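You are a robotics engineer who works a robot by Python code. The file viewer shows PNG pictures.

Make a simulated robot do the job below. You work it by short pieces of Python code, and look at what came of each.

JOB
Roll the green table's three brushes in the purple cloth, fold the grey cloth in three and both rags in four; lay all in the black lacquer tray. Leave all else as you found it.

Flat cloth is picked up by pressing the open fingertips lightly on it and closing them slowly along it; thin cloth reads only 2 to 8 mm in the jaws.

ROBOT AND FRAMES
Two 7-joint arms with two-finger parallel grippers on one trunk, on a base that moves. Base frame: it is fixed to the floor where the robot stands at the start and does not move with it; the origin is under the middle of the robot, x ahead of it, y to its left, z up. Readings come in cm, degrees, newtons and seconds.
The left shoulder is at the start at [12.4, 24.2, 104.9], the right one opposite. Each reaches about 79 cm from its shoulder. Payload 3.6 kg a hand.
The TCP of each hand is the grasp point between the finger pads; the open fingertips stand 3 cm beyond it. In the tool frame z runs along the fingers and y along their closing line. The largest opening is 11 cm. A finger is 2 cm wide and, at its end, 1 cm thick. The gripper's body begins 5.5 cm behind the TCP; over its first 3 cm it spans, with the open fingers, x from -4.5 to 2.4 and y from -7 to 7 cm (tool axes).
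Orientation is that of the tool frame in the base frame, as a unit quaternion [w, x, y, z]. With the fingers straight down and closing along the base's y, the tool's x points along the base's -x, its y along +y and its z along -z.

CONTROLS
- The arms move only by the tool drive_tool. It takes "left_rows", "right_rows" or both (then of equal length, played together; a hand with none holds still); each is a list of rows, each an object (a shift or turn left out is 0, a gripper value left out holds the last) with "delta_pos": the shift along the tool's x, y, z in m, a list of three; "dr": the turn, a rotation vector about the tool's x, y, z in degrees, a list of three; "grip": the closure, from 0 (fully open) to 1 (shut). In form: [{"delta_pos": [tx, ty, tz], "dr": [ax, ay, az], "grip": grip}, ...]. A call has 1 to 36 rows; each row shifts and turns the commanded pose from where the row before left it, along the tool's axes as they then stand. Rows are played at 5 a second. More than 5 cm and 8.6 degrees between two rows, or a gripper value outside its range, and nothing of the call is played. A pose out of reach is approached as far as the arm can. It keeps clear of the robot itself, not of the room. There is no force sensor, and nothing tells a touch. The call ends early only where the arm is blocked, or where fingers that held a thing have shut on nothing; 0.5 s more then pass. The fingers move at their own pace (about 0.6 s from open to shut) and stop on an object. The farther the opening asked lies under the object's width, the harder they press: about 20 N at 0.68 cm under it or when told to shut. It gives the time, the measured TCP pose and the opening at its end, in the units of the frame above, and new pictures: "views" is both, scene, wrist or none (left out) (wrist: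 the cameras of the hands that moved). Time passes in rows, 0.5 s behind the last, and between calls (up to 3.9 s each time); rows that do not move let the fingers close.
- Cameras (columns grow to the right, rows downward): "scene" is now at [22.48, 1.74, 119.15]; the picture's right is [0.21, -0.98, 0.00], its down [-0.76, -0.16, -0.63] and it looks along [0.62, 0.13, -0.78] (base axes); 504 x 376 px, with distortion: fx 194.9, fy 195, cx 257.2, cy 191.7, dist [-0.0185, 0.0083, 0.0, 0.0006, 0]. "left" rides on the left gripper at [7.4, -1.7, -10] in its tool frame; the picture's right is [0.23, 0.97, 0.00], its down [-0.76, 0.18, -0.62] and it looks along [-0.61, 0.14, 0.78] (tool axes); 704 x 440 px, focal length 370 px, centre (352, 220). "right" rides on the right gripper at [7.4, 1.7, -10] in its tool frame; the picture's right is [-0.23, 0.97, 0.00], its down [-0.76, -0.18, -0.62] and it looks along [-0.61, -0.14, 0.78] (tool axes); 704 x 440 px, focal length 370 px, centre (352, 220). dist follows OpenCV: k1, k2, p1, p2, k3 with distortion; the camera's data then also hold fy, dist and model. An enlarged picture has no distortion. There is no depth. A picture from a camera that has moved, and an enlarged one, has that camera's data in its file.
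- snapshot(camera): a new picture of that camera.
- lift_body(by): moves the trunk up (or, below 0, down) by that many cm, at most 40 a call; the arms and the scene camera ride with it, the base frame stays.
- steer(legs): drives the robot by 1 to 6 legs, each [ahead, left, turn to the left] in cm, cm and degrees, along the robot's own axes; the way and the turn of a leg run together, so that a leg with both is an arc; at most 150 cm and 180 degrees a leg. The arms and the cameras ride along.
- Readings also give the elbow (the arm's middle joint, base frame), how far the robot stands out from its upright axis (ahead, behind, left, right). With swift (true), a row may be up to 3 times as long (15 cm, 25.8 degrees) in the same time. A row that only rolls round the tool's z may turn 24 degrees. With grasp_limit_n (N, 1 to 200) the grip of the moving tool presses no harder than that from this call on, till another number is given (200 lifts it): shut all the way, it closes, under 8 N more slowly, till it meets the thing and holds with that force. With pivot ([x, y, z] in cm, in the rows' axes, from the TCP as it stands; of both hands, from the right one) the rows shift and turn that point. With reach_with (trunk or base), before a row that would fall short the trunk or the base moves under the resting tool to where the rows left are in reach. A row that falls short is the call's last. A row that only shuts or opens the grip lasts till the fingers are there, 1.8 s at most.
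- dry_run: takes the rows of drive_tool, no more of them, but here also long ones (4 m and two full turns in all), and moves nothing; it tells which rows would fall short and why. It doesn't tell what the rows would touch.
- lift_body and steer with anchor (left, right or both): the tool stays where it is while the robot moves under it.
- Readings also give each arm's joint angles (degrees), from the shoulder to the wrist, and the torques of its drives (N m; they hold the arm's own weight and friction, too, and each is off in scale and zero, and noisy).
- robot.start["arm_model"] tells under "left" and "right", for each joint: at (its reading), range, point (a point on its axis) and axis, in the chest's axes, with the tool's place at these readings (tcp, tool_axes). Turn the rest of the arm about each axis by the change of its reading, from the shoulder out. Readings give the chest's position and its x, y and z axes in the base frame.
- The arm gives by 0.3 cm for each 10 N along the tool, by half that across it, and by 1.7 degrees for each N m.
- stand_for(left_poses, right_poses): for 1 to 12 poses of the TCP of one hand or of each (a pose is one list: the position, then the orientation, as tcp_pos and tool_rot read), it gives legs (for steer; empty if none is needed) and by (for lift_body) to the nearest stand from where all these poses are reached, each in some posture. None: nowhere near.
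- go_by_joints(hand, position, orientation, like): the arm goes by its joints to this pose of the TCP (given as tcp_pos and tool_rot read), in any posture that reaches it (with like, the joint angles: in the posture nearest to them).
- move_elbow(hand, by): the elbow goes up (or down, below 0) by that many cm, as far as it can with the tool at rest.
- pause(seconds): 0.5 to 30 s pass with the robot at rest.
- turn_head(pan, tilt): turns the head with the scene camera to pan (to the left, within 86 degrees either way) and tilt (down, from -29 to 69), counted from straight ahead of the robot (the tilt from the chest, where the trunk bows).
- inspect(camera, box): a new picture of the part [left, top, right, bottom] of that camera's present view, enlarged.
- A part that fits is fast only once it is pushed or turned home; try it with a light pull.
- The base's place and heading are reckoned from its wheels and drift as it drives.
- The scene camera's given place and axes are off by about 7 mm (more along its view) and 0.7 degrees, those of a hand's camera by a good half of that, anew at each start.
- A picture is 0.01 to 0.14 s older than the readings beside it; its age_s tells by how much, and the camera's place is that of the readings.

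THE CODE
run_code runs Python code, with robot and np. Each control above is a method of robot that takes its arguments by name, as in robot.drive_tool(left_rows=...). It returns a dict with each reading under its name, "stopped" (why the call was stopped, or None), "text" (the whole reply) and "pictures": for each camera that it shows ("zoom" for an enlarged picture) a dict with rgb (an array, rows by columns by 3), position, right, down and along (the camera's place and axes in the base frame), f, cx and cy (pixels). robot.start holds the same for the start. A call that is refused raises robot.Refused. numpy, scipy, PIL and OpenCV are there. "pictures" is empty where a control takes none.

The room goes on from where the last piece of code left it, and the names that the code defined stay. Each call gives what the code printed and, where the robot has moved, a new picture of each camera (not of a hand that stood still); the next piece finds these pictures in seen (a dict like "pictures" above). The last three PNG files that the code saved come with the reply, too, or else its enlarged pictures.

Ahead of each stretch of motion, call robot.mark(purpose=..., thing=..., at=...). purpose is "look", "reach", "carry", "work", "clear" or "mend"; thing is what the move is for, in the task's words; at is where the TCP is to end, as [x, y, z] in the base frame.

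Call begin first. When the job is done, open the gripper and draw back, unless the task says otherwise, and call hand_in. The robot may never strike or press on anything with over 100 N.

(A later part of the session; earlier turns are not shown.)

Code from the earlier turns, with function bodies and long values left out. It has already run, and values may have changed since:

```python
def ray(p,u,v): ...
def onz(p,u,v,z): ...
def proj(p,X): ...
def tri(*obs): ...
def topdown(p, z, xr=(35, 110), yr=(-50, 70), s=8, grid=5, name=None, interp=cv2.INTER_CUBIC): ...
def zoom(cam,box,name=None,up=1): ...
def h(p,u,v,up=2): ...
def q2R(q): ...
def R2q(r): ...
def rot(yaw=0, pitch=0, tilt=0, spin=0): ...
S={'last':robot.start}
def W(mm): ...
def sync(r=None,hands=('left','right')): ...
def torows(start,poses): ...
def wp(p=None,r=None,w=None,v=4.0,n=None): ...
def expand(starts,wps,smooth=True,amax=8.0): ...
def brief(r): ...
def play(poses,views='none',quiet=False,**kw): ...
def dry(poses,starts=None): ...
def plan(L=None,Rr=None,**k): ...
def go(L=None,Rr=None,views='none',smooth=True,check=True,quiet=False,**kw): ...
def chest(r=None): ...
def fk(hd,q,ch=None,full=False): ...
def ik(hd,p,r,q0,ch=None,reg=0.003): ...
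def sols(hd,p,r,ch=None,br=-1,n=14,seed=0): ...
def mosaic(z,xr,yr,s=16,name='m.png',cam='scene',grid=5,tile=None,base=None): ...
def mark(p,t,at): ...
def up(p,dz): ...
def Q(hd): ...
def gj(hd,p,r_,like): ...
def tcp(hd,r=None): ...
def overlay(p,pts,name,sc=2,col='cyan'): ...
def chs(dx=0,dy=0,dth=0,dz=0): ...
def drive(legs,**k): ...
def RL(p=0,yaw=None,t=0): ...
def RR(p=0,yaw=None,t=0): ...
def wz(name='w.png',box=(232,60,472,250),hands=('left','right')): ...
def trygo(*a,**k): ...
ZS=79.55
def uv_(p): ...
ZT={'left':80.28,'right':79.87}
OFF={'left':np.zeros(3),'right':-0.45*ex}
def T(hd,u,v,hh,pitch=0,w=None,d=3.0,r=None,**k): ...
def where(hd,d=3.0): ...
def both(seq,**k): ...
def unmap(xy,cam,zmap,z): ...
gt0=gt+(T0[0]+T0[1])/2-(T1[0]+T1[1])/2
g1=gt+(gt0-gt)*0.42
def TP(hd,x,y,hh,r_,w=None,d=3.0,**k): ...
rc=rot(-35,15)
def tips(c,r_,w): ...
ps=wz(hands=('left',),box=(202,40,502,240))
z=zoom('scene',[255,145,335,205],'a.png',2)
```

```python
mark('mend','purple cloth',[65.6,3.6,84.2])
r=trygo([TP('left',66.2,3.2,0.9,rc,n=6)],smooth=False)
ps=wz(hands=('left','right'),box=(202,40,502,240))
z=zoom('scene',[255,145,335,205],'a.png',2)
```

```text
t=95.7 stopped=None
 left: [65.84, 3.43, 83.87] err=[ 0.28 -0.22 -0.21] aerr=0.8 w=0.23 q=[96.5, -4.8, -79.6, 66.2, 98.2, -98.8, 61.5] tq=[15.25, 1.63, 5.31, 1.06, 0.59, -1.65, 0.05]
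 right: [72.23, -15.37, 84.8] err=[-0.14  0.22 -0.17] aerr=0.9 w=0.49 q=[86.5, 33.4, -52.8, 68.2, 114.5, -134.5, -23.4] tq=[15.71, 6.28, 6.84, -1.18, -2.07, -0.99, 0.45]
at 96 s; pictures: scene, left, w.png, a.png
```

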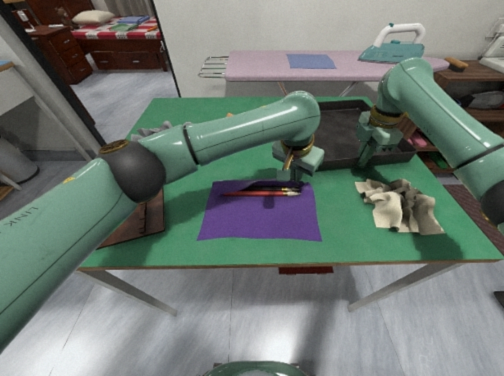

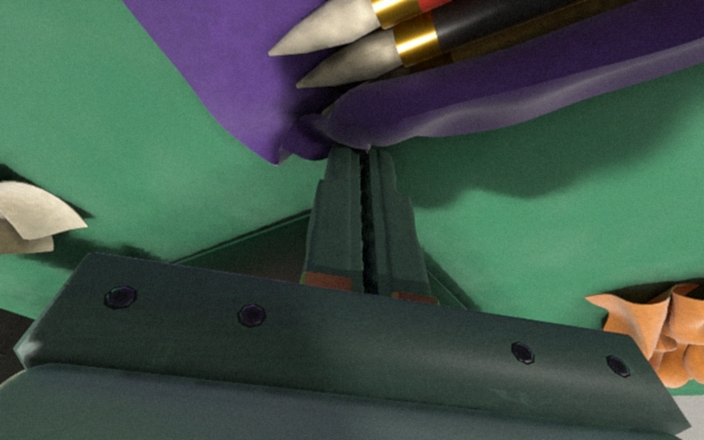

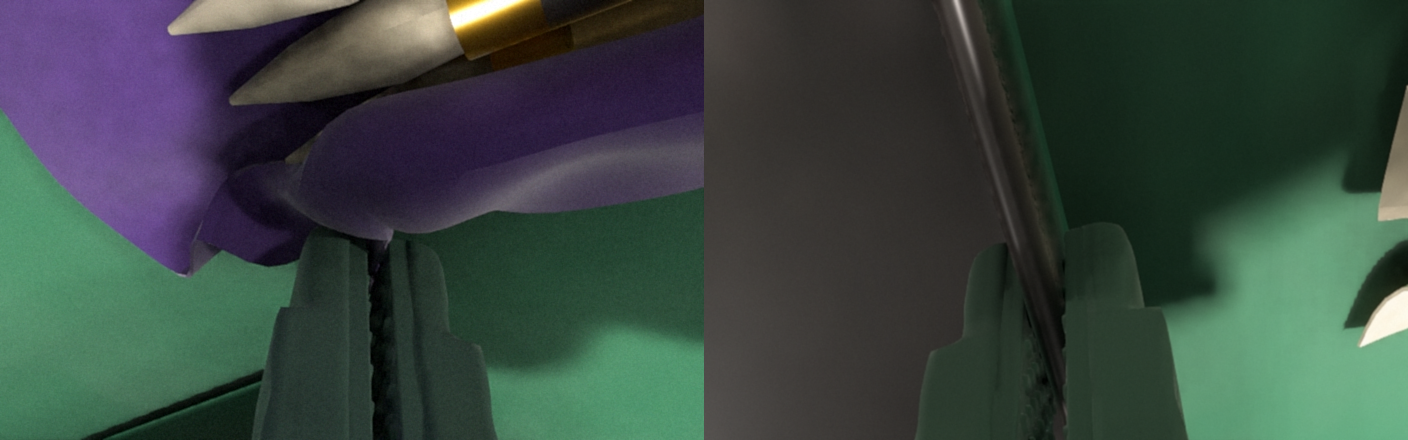

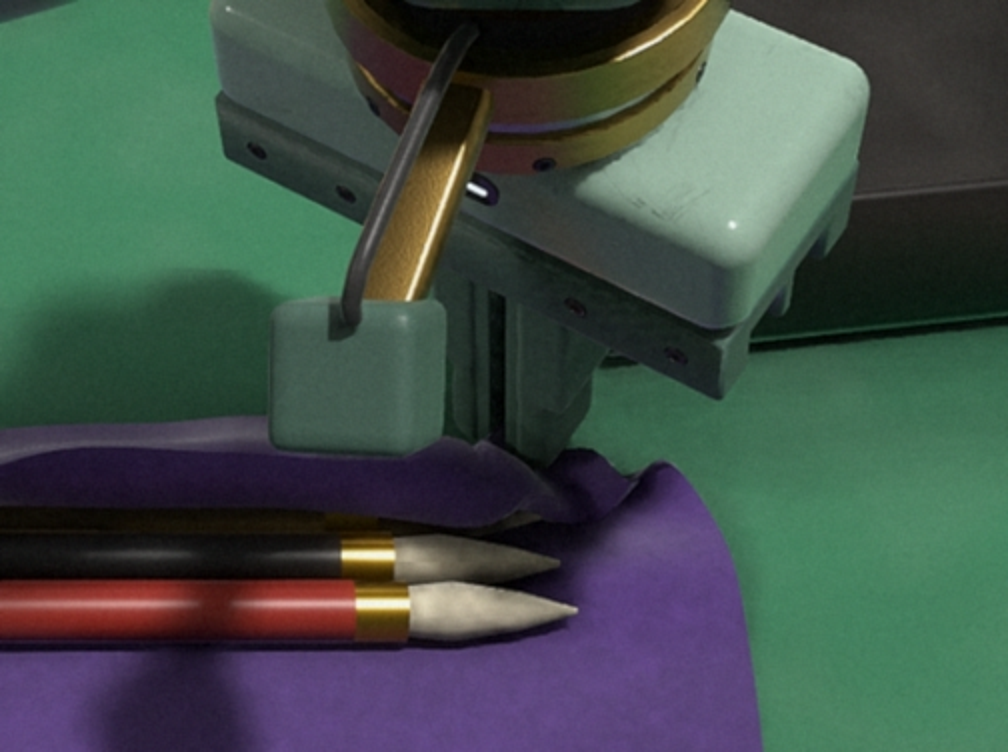

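```python
mark('mend','purple cloth',[66.8,2.7,85.6])
r=trygo([TP('left',67.4,2.3,1.2,rc,n=2),TP('left',67.4,2.3,2.5,rc,n=4)],smooth=False)
ps=wz(hands=('left','right'),box=(202,40,502,240))
z=zoom('scene',[275,135,355,195],'a.png',2)
```

```text
t=97.4 stopped=None
 left: [66.87, 2.76, 85.33] err=[ 0.11  0.01 -0.35] aerr=0.3 w=0.23 q=[98.3, -7.8, -78.4, 60.4, 100.0, -100.2, 59.2] tq=[18.36, 0.28, 6.91, 1.5, -0.07, -0.35, 0.1]
 right: [72.4, -15.63, 84.79] err=[ 0.03 -0.04 -0.18] aerr=0.5 w=0.49 q=[86.6, 33.4, -52.7, 67.7, 114.1, -134.4, -23.4] tq=[14.39, 3.16, 5.34, 1.32, -0.55, -0.38, 0.25]
at 97 s; pictures: scene, left, w.png, a.png
```

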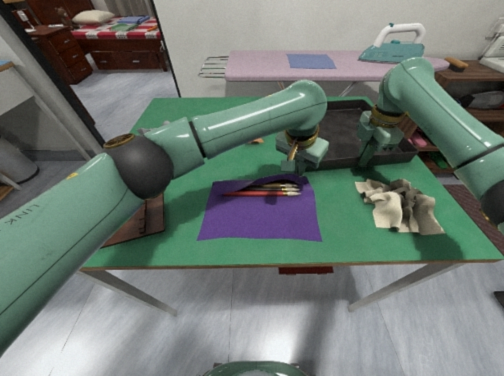

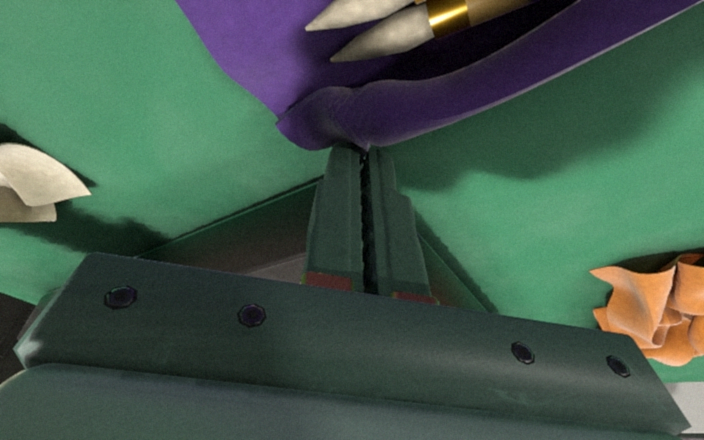

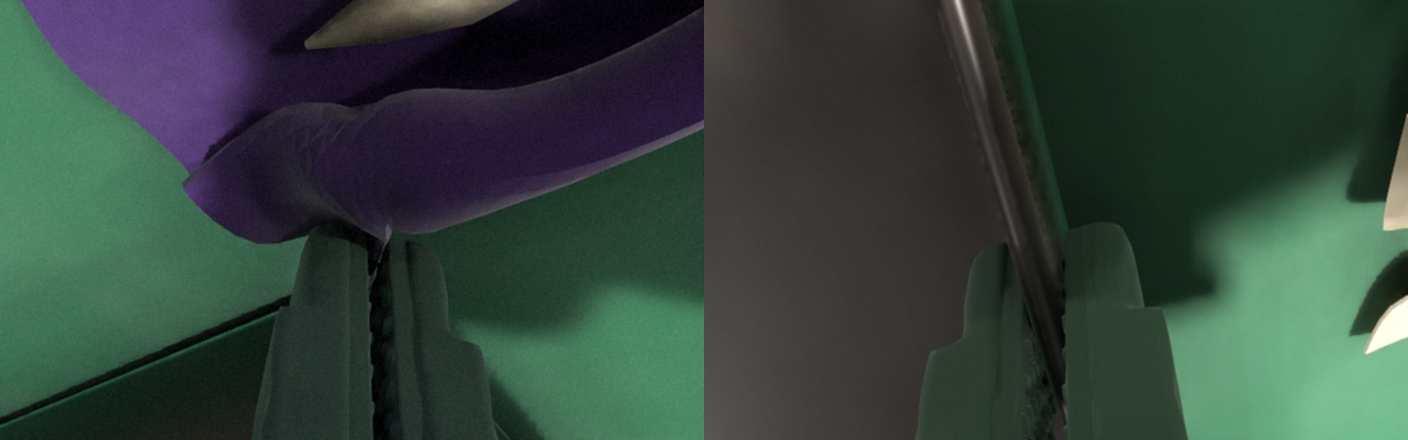

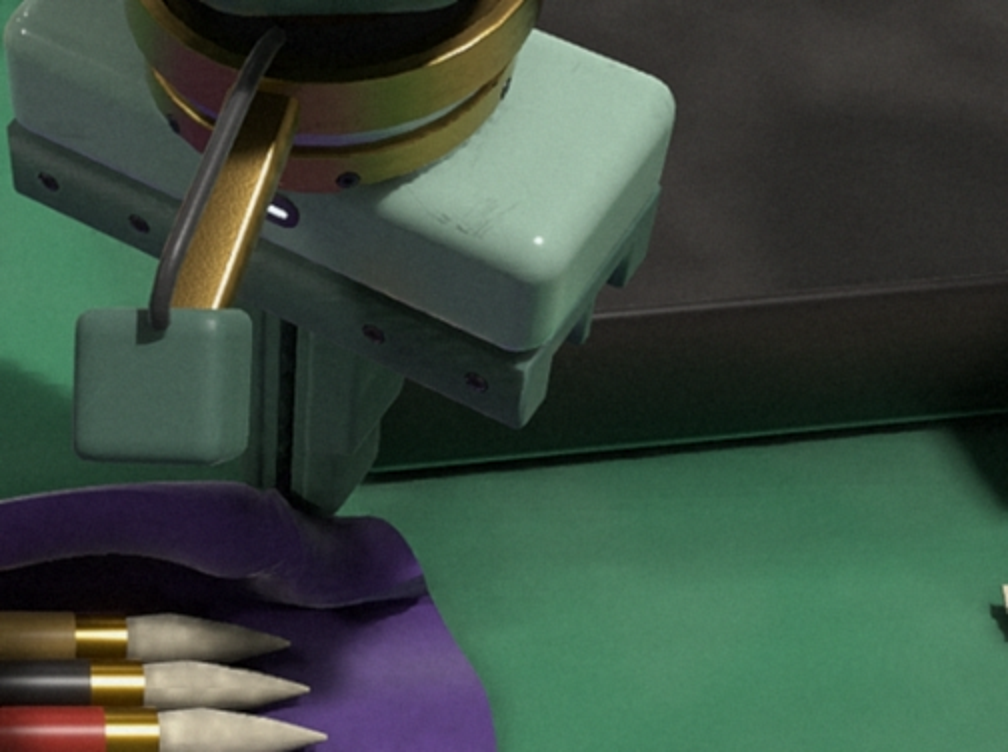

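```python
def wrench(hd,q,dtau,d=3.0,full=False):
    P,M,pts=fk(hd,np.array(q),full=True);P=P+M.apply([0,0,d])
    J=np.array([np.r_[np.cross(a,(P-p)/100),a] for p,a in pts])
    wt=np.array([1,1,1,1,2.5,2.5,3])
    A=J if full else J[:,:3]
    return -np.linalg.lstsq(A*wt[:,None],np.array(dtau)*wt,rcond=None)[0]
fl=np.array([15.84,-0.34,6.04,1.67,-0.2,0.05,0.08]);fr=np.array([15.3,2.0,6.3,1.6,-0.16,-0.02,0.24])
for ql,tl,qr,tr in (([96.6,-8.6,-79.1,58.5,97.8,-97.7,57.1],[15.11,2.4,5.27,0.27,-0.79,-0.61,0.04],[86.5,33.2,-52.8,67.7,113.8,-134.3,-23.4],[16.09,4.38,6.61,1.14,-0.69,-0.68,0.27]),
  ([96.5,-4.8,-79.6,66.2,98.2,-98.8,61.5],[15.25,1.63,5.31,1.06,0.59,-1.65,0.05],[86.5,33.4,-52.8,68.2,114.5,-134.5,-23.4],[15.71,6.28,6.84,-1.18,-2.07,-0.99,0.45]),
  ([98.3,-7.8,-78.4,60.4,100.0,-100.2,59.2],[18.36,0.28,6.91,1.5,-0.07,-0.35,0.1],[86.6,33.4,-52.7,67.7,114.1,-134.4,-23.4],[14.39,3.16,5.34,1.32,-0.55,-0.38,0.25])):
    print(wrench('left',ql,np.array(tl)-fl),wrench('right',qr,np.array(tr)-fr),wrench('right',qr,np.array(tr)-fr,full=True))
print(S['last']['text'])
```

```text
[-1.82 -3.3   2.22] [ 1.35  3.66 -2.24] [ 2.36  3.96 -2.07 -0.12  0.27  0.03]
[  8.75 -10.04  -2.93] [-6.82  7.25  1.92] [-10.21   7.82   1.51  -0.25  -0.94   0.19]
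[ 2.62 -3.4  -5.8 ] [0.21 1.95 1.79] [2.86 1.66 1.85 0.12 0.59 0.03]
clock: 97.4
left_tcp_pos: [66.87, 2.76, 85.33]
left_tool_rot: [0.126, 0.298, 0.945, -0.041]
left_grip_width: 0.23
left_joint angles: [98.3, -7.8, -78.4, 60.4, 100.0, -100.2, 59.2]
left_joint torques: [18.36, 0.28, 6.91, 1.5, -0.07, -0.35, 0.1]
left_elbow: [47.3, 30.0, 101.01]
right_tcp_pos: [72.4, -15.63, 84.79]
right_tool_rot: [-0.002, 0.775, -0.632, -0.004]
right_grip_width: 0.49
right_joint angles: [86.6, 33.4, -52.7, 67.7, 114.1, -134.4, -23.4]
right_joint torques: [14.39, 3.16, 5.34, 1.32, -0.55, -0.38, 0.25]
right_elbow: [46.4, -26.71, 97.2]
left joints allow a turn about the tool's z of: [230.0, -110.0]
trunk travel left (down, up): [-16.8, 59.5]
robot x, y, heading: [5.65, 10.7, 3.1]
stands out: [71.0, 32.0, 30.0, 47.0]
chest position: [16.19, 11.1, 105.5]
chest axes: [[0.9555, 0.0528, -0.2903], [-0.0551, 0.9985, 0.0003], [0.2899, 0.0157, 0.9569]]
head pan, tilt: [0.0, 50.0]
at 97 s; pictures: none, as the robot has not moved
```

```python
def forces():
    r=S['last']
    print('F',wrench('left',r['left_joint angles'],np.array(r['left_joint torques'])-fl),wrench('right',r['right_joint angles'],np.array(r['right_joint torques'])-fr))
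g2=g1+np.array([0.7,-1.5,0.15])
mark('mend','purple cloth',[66.2,3.9,84])
r=trygo([TP('left',67.0,3.0,0.9,rc,n=3),TP('left',66.7,3.6,0.8,rc,n=6)],[wp(n=3),wp(g2,n=6)],smooth=False)
forces()
ps=wz(hands=('left','right'),box=(202,40,502,240))
z=zoom('scene',[275,135,355,195],'a.png',2)
```

```text
t=100.4 stopped=None
 left: [66.18, 4.06, 83.77] err=[ 0.12  0.01 -0.21] aerr=0.2 w=0.23 q=[96.4, -4.4, -79.4, 65.7, 98.7, -99.6, 60.9] tq=[16.01, -1.0, 6.65, 1.59, -0.11, 0.12, 0.05]
 right: [73.11, -17.08, 84.83] err=[ 0.04  0.01 -0.19] aerr=0.7 w=0.49 q=[87.1, 33.1, -51.7, 64.1, 112.6, -134.3, -27.4] tq=[16.54, 2.68, 6.62, 2.11, -0.24, 0.15, 0.47]
F [ 0.21  0.64 -0.74] [-0.7   0.25 -2.03]
at 100 s; pictures: scene, right, left, w.png, a.png
```

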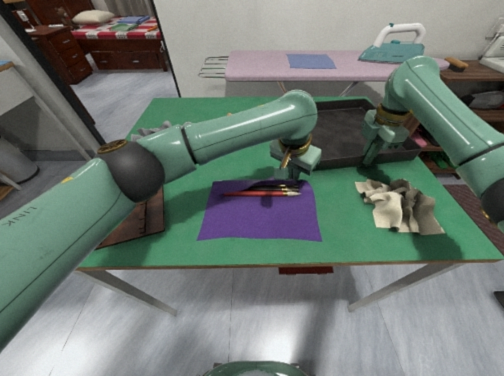

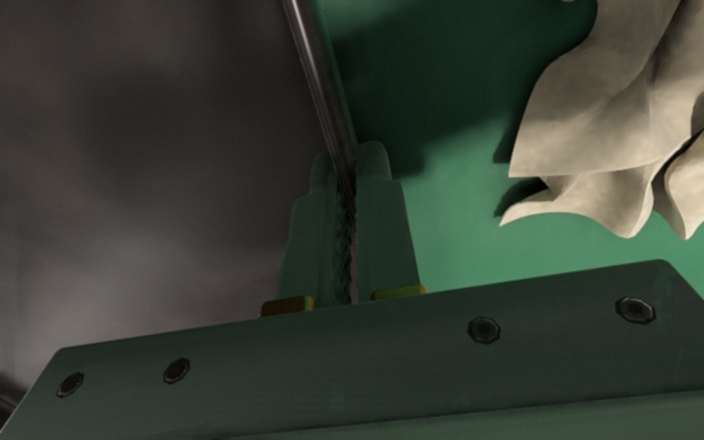

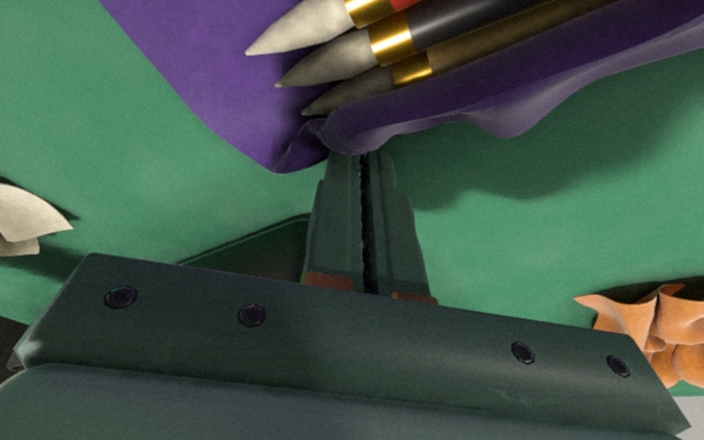

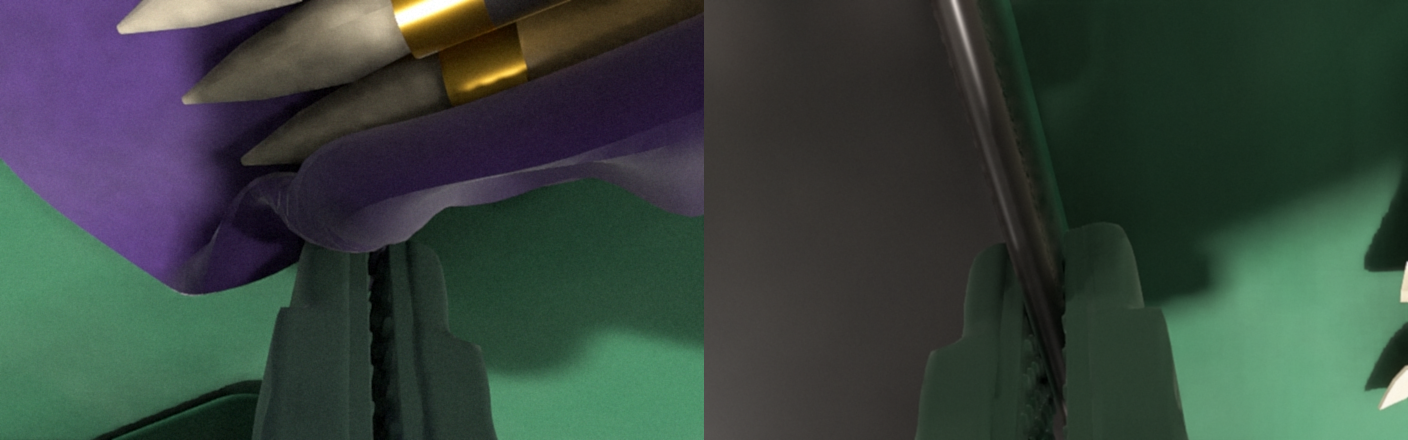

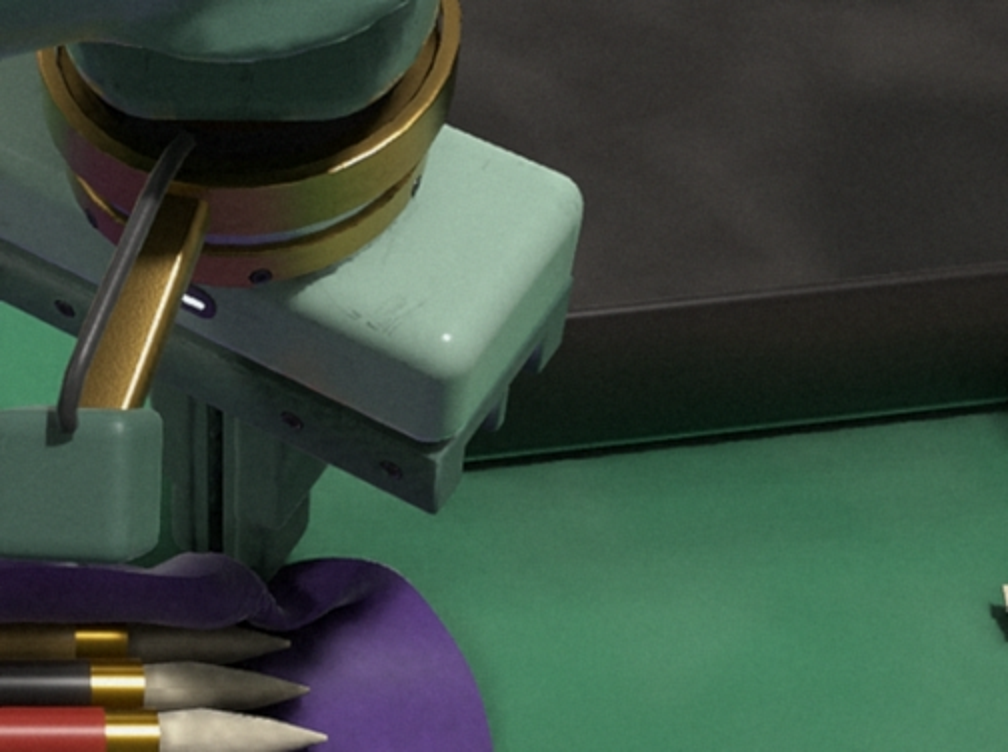

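```python
mark('mend','black lacquer tray',gt0)
r=go([TP('left',65.5,2.0,3.5,rot(-45,15),n=7)],[wp(up(gt0,0.1),RR(0,9.8),n=7)],smooth=False)
mark('work','purple cloth',[58.3,1.5,84.3])
r=go([TP('left',62.5,0.9,3.6,rot(0,15,-8,-60),n=4),TP('left',59.8,0.7,2.4,rot(0,22,-8,-72),n=3),TP('left',58.8,0.7,1.3,rot(0,25,-8,-75),n=3)],
     [wp(w=2.4,n=4),wp(up(gt0,4.5),n=3),wp([69,-15,90],RR(0,6),n=3)])
ps=wz(hands=('left',),box=(152,0,552,250))
z=zoom('scene',[195,150,335,254],'a.png',2)
```

```text
t=102.1 stopped=None
 left: [65.04, 2.57, 86.45] err=[ 0.09  0.02 -0.23] aerr=0.1 w=0.23 q=[98.3, -5.8, -77.0, 65.8, 103.0, -102.6, 53.2] tq=[16.11, -0.47, 6.65, 1.62, -0.04, 0.21, 0.01]
 right: [75.87, -16.85, 84.78] err=[ 0.02  0.05 -0.19] aerr=0.7 w=0.49 q=[90.4, 26.9, -50.6, 50.8, 105.8, -130.9, -34.4] tq=[17.45, 2.28, 5.19, 2.67, -0.4, 0.16, 0.54]
t=105.1 stopped=None
 left: [57.61, 1.09, 84.12] err=[ 0.07 -0.03 -0.15] aerr=0.3 w=0.23 q=[96.4, -2.9, -86.5, 92.5, 87.4, -104.6, 47.7] tq=[13.98, -1.1, 7.54, 1.22, -0.41, -0.1, 0.05]
 right: [68.99, -15.06, 89.85] err=[-0.01 -0.06 -0.15] aerr=0.3 w=2.39 q=[92.6, 39.9, -58.7, 79.7, 128.9, -140.3, -4.5] tq=[13.52, 1.62, 6.72, 1.12, -0.1, 0.04, 0.17]
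at 105 s; pictures: scene, right, left, w.png, a.png
```

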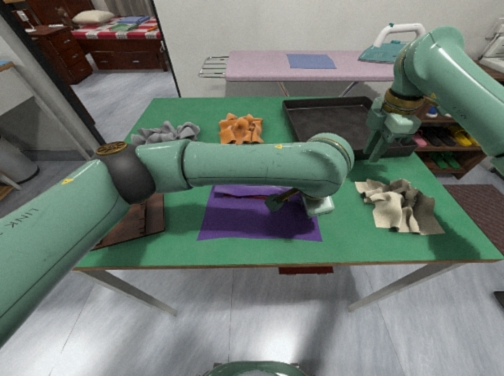

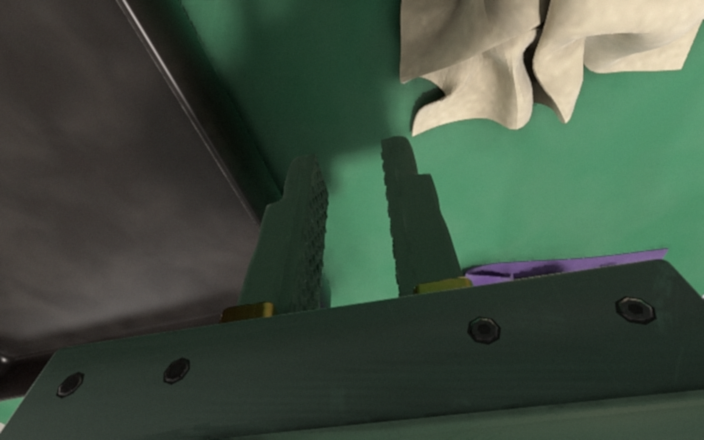

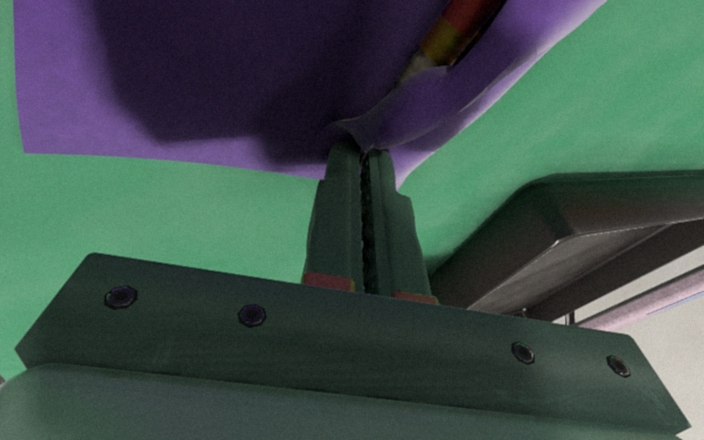

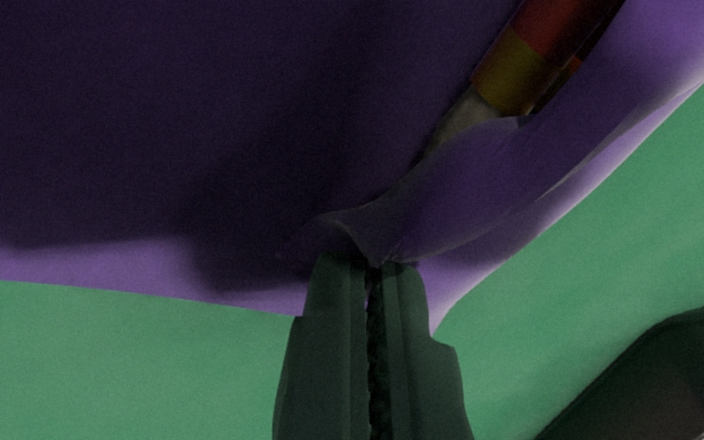

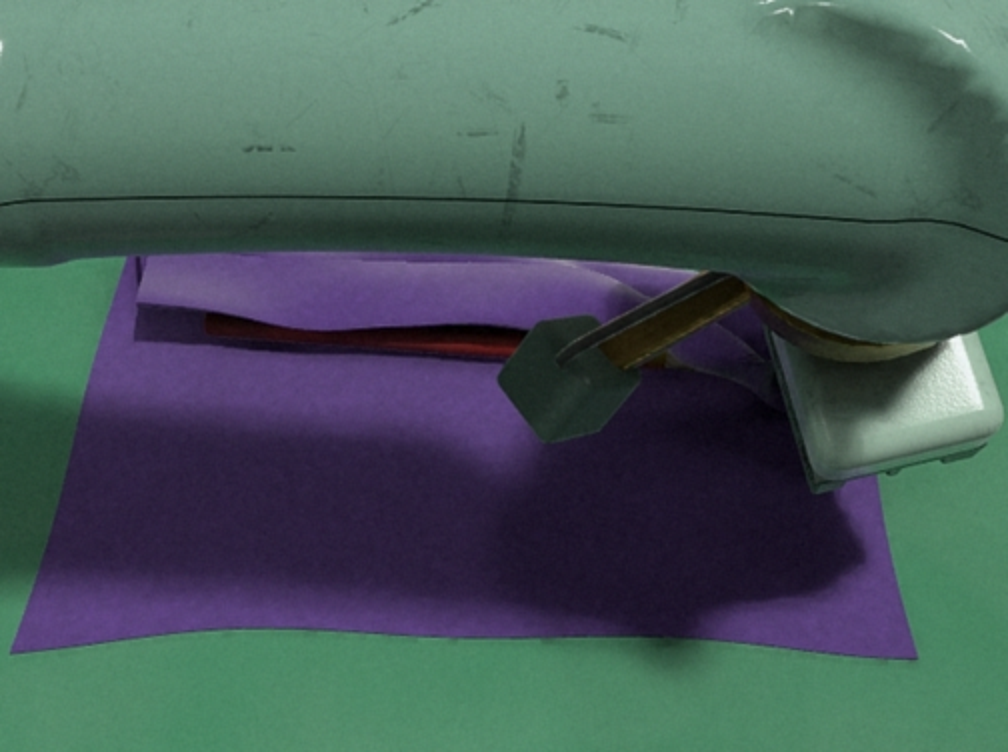

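```python
mark('clear','purple cloth',[62,24,90])
r=go([wp(w=2.6,n=3),TP('left',58,1.5,5.0,rot(0,22,-8,-75),n=2),TP('left',63,25,8,RL(0),5.0)])
z=zoom('scene',[195,150,335,254],'a.png',2)
mosaic(79.55,(42,72),(-8,32),s=26,name='m.png',tile=100);
```

```text
t=109.2 stopped=None
 left: [63.03, 25.09, 91.17] err=[ 0.03  0.09 -0.11] aerr=0.4 w=4.97 q=[105.4, 25.1, -78.3, 86.7, 132.3, -125.7, 15.6] tq=[16.62, 0.39, 6.91, 0.42, -0.06, -0.08, 0.09]
 right: [68.99, -15.09, 89.84] err=[-0.01 -0.09 -0.16] aerr=0.3 w=2.39 q=[92.6, 39.9, -58.7, 79.7, 129.0, -140.3, -4.5] tq=[14.04, 0.88, 6.29, 0.56, -0.08, -0.06, 0.22]
at 109 s; pictures: scene, left, a.png, m.png
```

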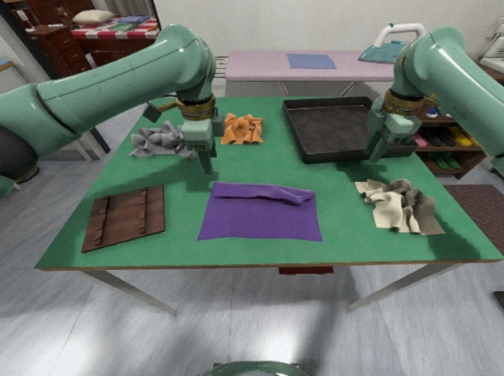

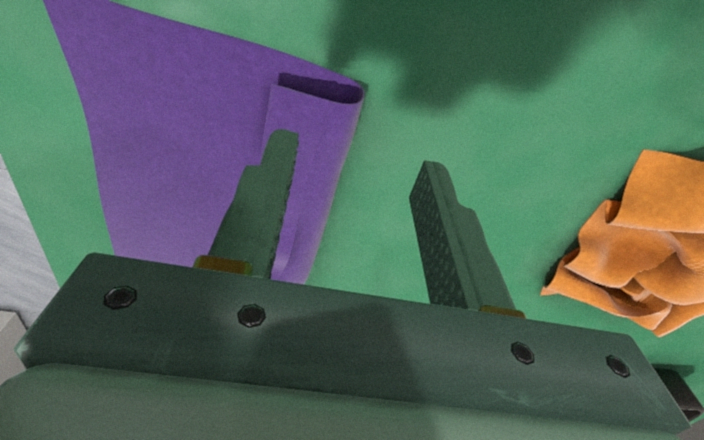

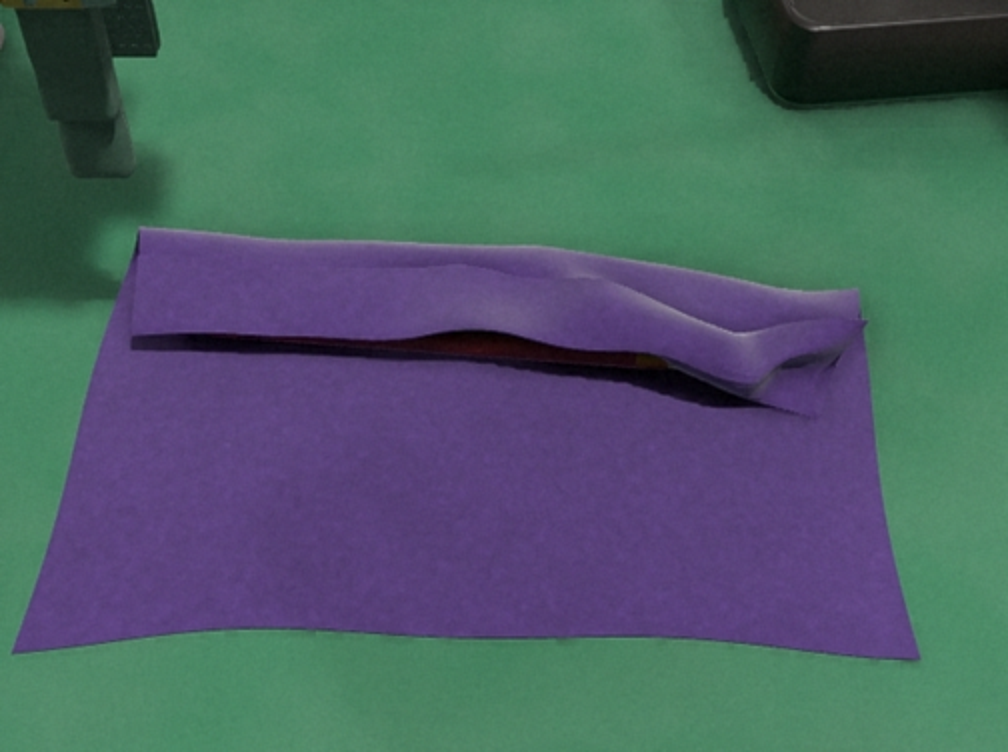

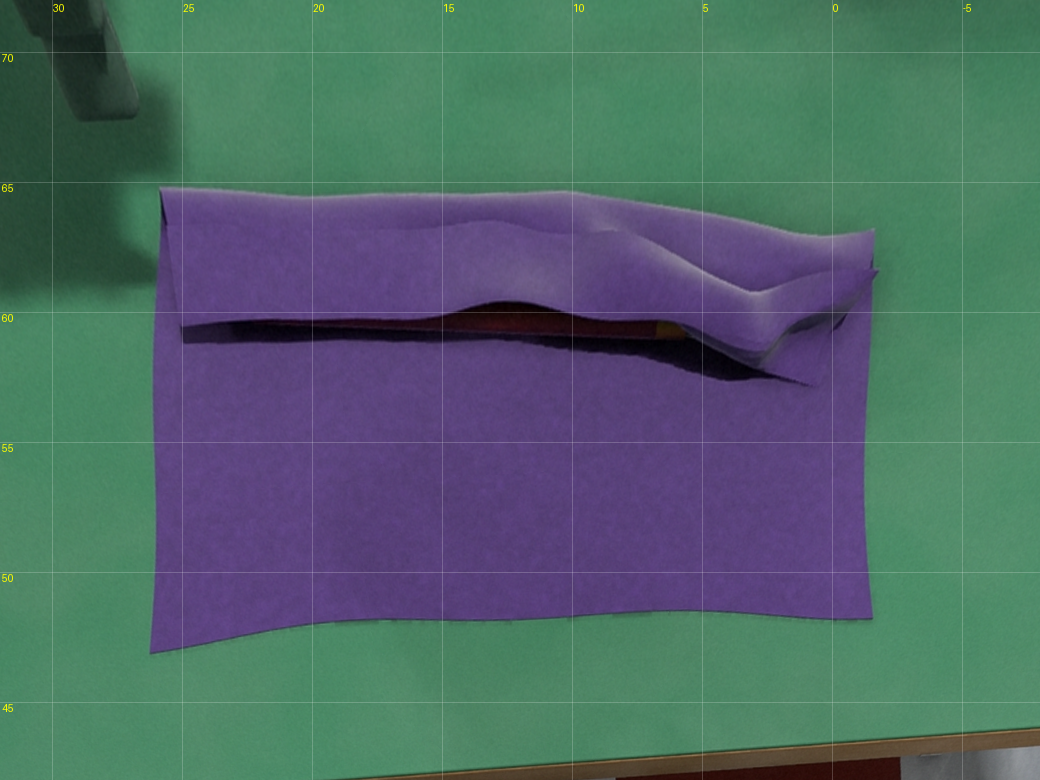

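```python
zc=zoom('left',[245,45,385,133],'b.png',2)
z=zoom('scene',[255,170,325,222],'a.png',2)
z2=zoom('scene',[200,170,270,222],'c.png',2)
```

```text
at 109 s; pictures: b.png, a.png, c.png
```

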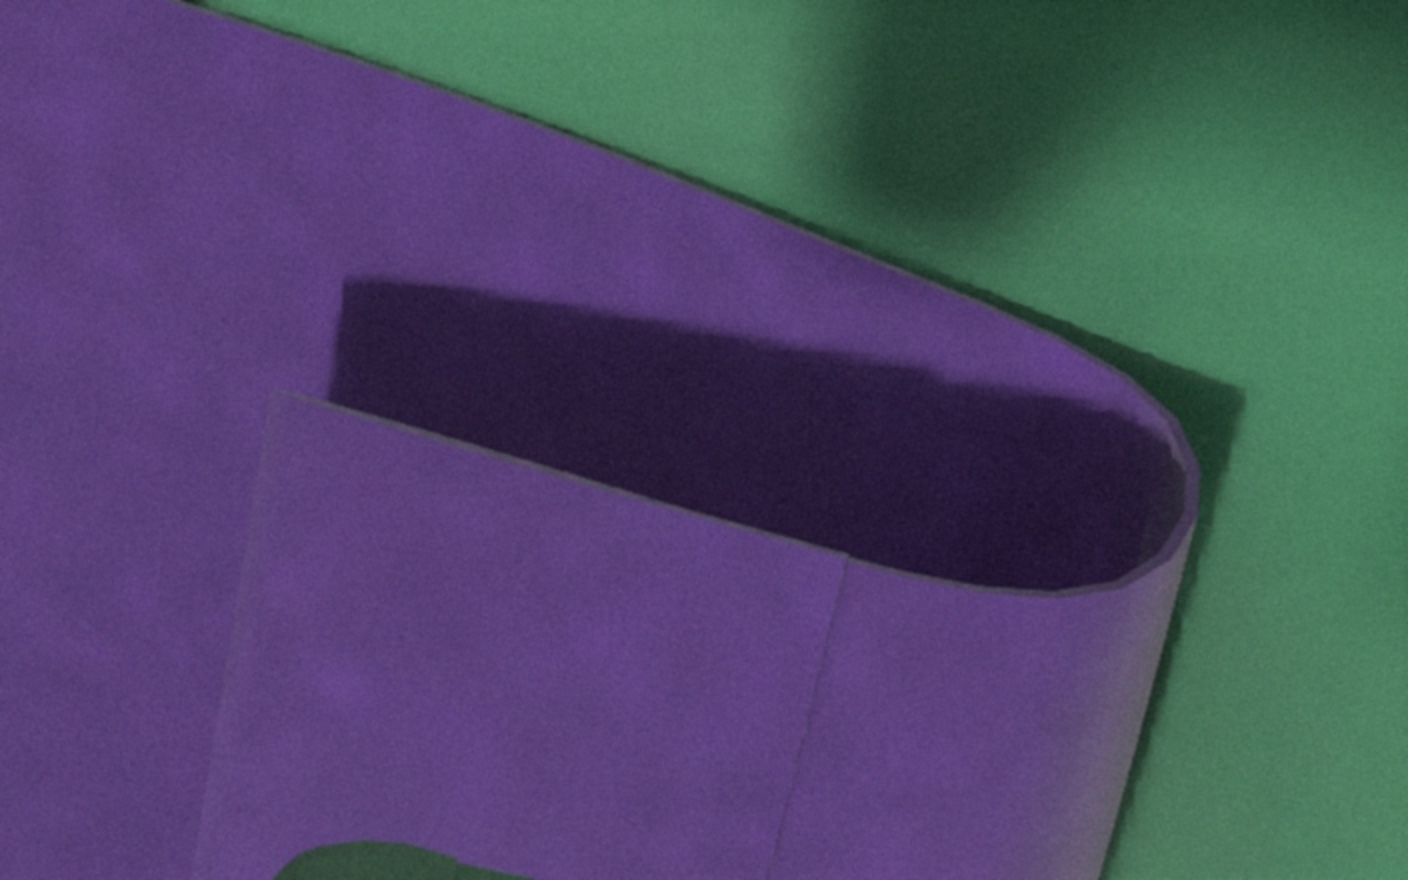

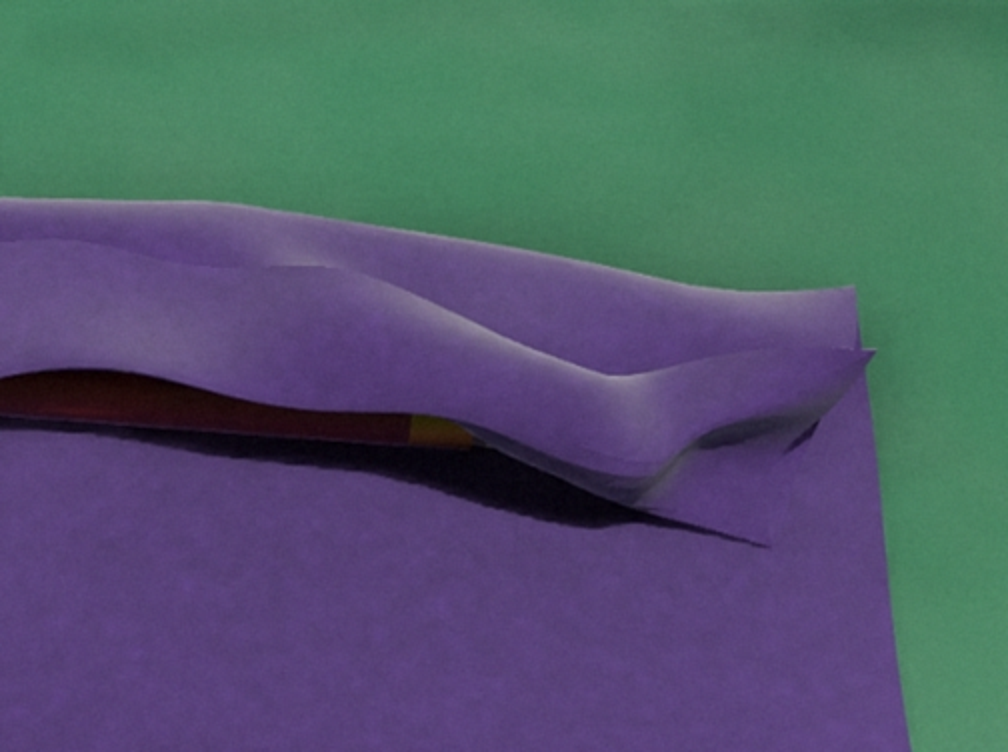

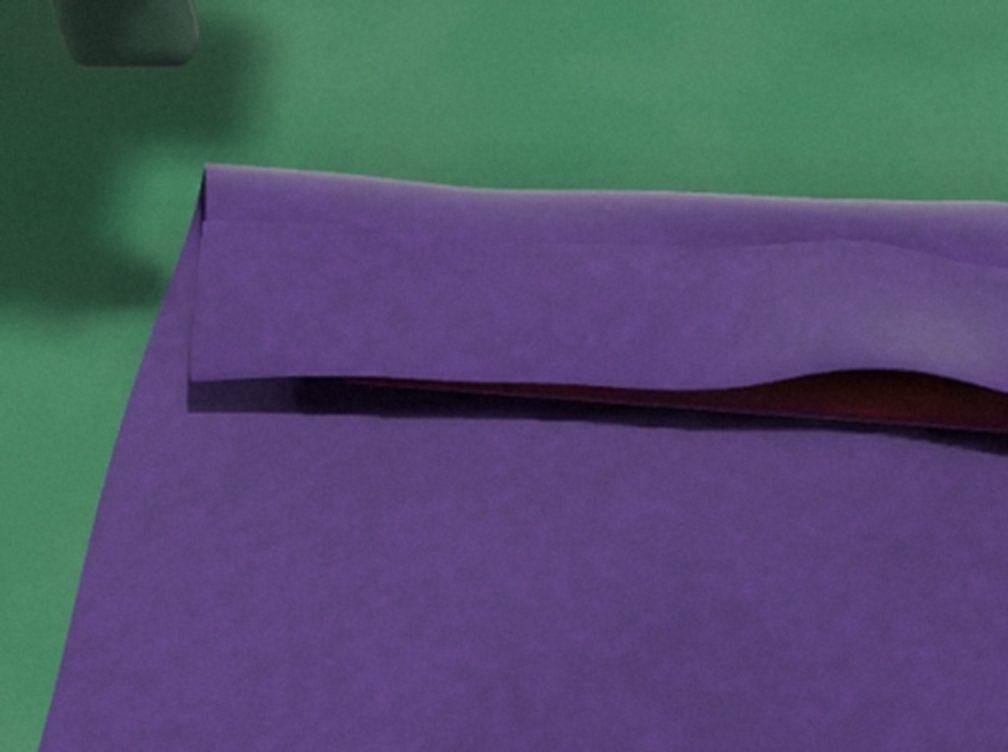

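```python
mark('reach','purple cloth',[60,4,89])
r=go(None,[TP('right',60.5,2.5,6.0,RR(0,0),5.0)],views='wrist')
PR=r['pictures']['right']
zc=zoom('right',[220,40,500,280],'b.png',2)
```

```text
t=110.7 stopped=None
 left: [62.99, 24.99, 91.15] err=[-0.01 -0.01 -0.13] aerr=0.3 w=4.97 q=[105.5, 24.9, -78.4, 86.8, 132.2, -125.7, 15.9] tq=[16.33, 0.63, 7.37, 0.54, -0.02, 0.01, 0.07]
 right: [60.03, 2.45, 88.75] err=[-0.02 -0.03 -0.12] aerr=0.3 w=4.99 q=[96.6, 27.4, -71.3, 98.8, 131.5, -132.9, 31.2] tq=[12.76, 0.21, 7.14, 0.06, 0.03, 0.05, 0.15]
at 111 s; pictures: scene, right, b.png
```

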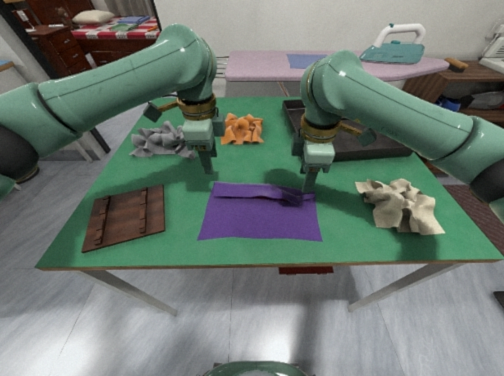

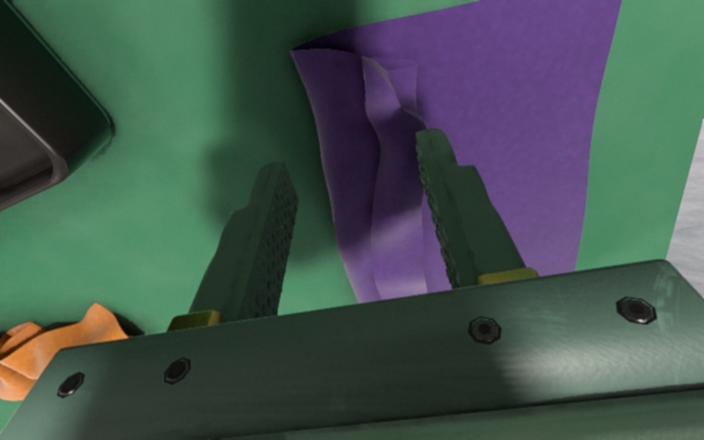

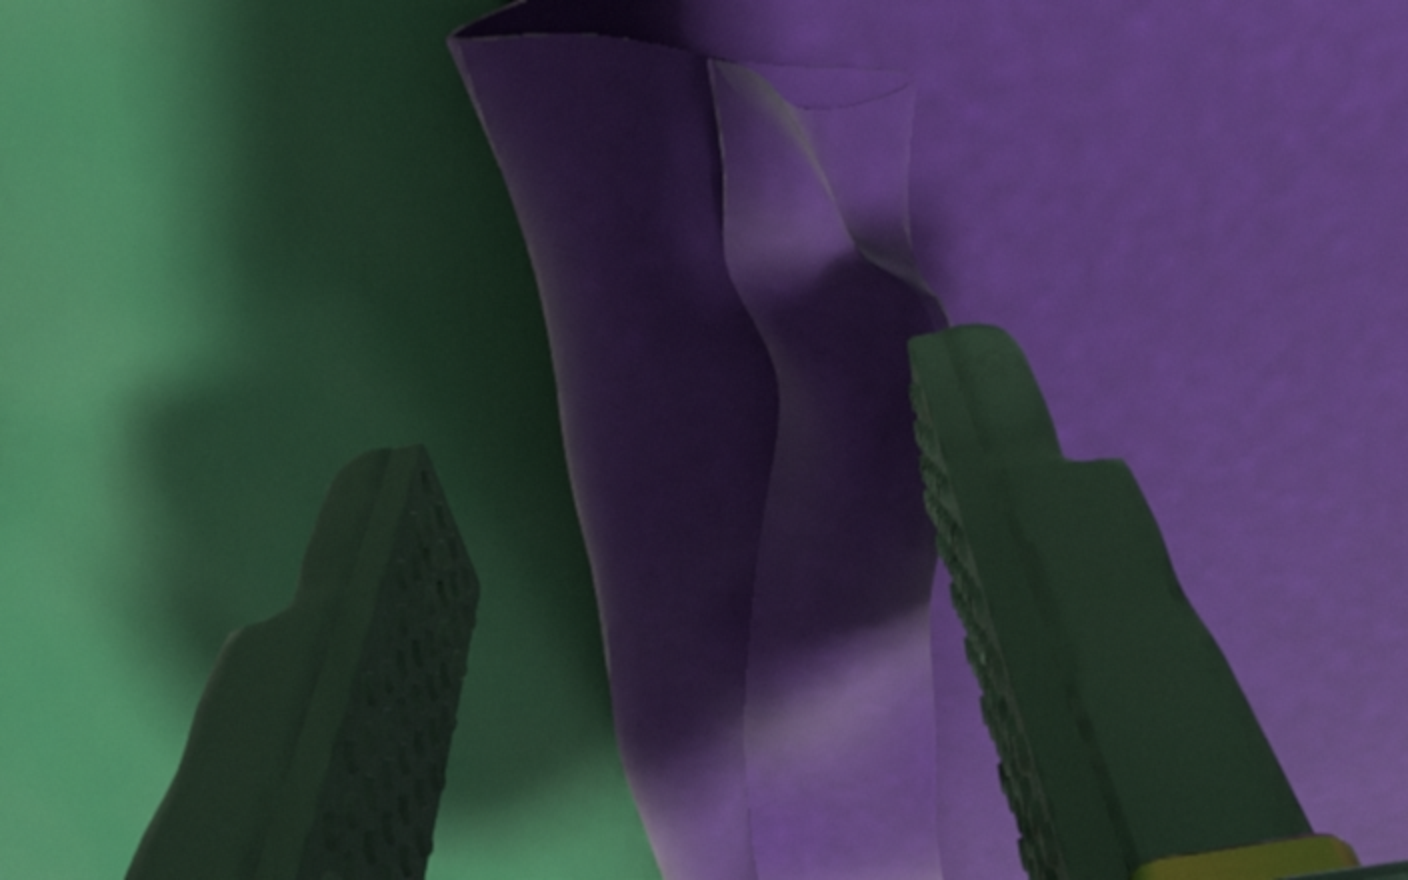

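```python
def shifted(p,d):
    q=dict(p);q['position']=np.array(p['position'])+d;return q
def toS(hd,p):  # hand camera -> scene frame
    return shifted(p,-OFF[hd]+np.array([0,0,ZS-ZT[hd]+(0.45 if hd=='left' else 0.1)]))
zr=toS('right',zc)
print('corner',tri(h(zr,712,60),h(z,875,350)))
print('fold corner',tri(h(zr,915,78),h(z,768,546)))
print('rear',tri(h(zr,450,38),h(z,856,287)))
def curve_tri(pa,ca,pb,cb,up=2,zr_=(79,88)):
    cb=np.array(cb,float);t=np.linspace(0,len(cb)-1,400);C=np.stack([np.interp(t,range(len(cb)),cb[:,j]) for j in(0,1)],1)
    for a in ca:
        zs_=np.linspace(*zr_,200);X=np.array([onz(*h(pa,*a,up),q) for q in zs_]);U=(proj(pb,X)+.5)*up-.5
        D=np.linalg.norm(U[:,None]-C[None],axis=2).min(1);i=D.argmin();print(a,X[i]-[0,0,ZS],round(D[i],1))
print('edge')
curve_tri(zr,[(724,160),(726,260),(755,320),(779,390),(772,470),(757,580),(746,700),(750,820),(758,875)],z,[(875,350),(780,349),(690,360),(610,376),(540,355),(440,310),(340,267),(220,264),(130,246),(60,240),(0,242)])
print('rear')
curve_tri(zr,[(505,165),(545,310),(565,450),(598,600),(622,750),(660,875)],z,[(856,287),(750,292),(600,264),(400,229),(220,202),(0,197)])
```

```text
corner (array([59.39, -0.74, 82.39]), [0.17, 0.17])
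fold corner (array([56.97,  0.79, 79.85]), [0.11, 0.11])
rear (array([62.59, -1.27, 80.39]), [0.21, 0.21])
edge
(724, 160) [59.62  0.7   2.3 ] 1.1
(726, 260) [59.91  2.28  1.44] 0.4
(755, 320) [59.7   3.28  1.3 ] 0.7
(779, 390) [59.56  4.18  1.76] 0.6
(772, 470) [59.88  5.29  1.98] 0.8
(757, 580) [60.44  6.93  2.3 ] 1.1
(746, 700) [61.08  9.21  2.3 ] 1.3
(750, 820) [61.59 12.13  2.07] 0.8
(758, 875) [61.76 13.75  1.89] 0.3
rear
(505, 165) [62.62  0.7   0.4 ] 0.3
(545, 310) [62.62  2.67  0.81] 0.5
(565, 450) [62.96  4.87  0.9 ] 1.2
(598, 600) [63.15  7.52  1.17] 0.6
(622, 750) [63.63 10.87  1.08] 1.1
(660, 875) [63.8  14.39  0.9 ] 4.0
at 111 s; pictures: none, as the robot has not moved
```

```python
mark('work','purple cloth',[58.2,7.5,84.8])
r=trygo([TP('left',61.5,21,6,RL(0,0),4.4,n=3),TP('left',60.6,19.5,4.0,RL(0,0),n=3),wp(n=6)],
        [TP('right',59.9,7.3,4.0,RR(0,0),4.0,n=3),TP('right',59.8,7.5,1.85,RR(0,0),n=3),TP('right',58.5,7.5,1.87,RR(0,0),0,n=6)],smooth=False)
ps=wz(box=(202,10,502,260))
z=zoom('scene',[195,150,335,254],'a.png',2)
```

```text
t=114.1 stopped=None
 left: [60.59, 19.56, 87.13] err=[-0.01  0.06 -0.15] aerr=0.3 w=4.58 q=[100.5, 19.1, -79.1, 89.9, 126.1, -122.5, 19.3] tq=[15.73, 0.47, 7.34, 0.79, -0.05, 0.0, 0.04]
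 right: [58.02, 7.5, 84.84] err=[-0.03  0.02  0.1 ] aerr=0.2 w=0.23 q=[92.6, 20.5, -73.9, 98.3, 124.1, -128.2, 33.5] tq=[11.22, -0.01, 5.11, -0.39, -0.26, -0.22, 0.27]
at 114 s; pictures: scene, right, left, w.png, a.png
```

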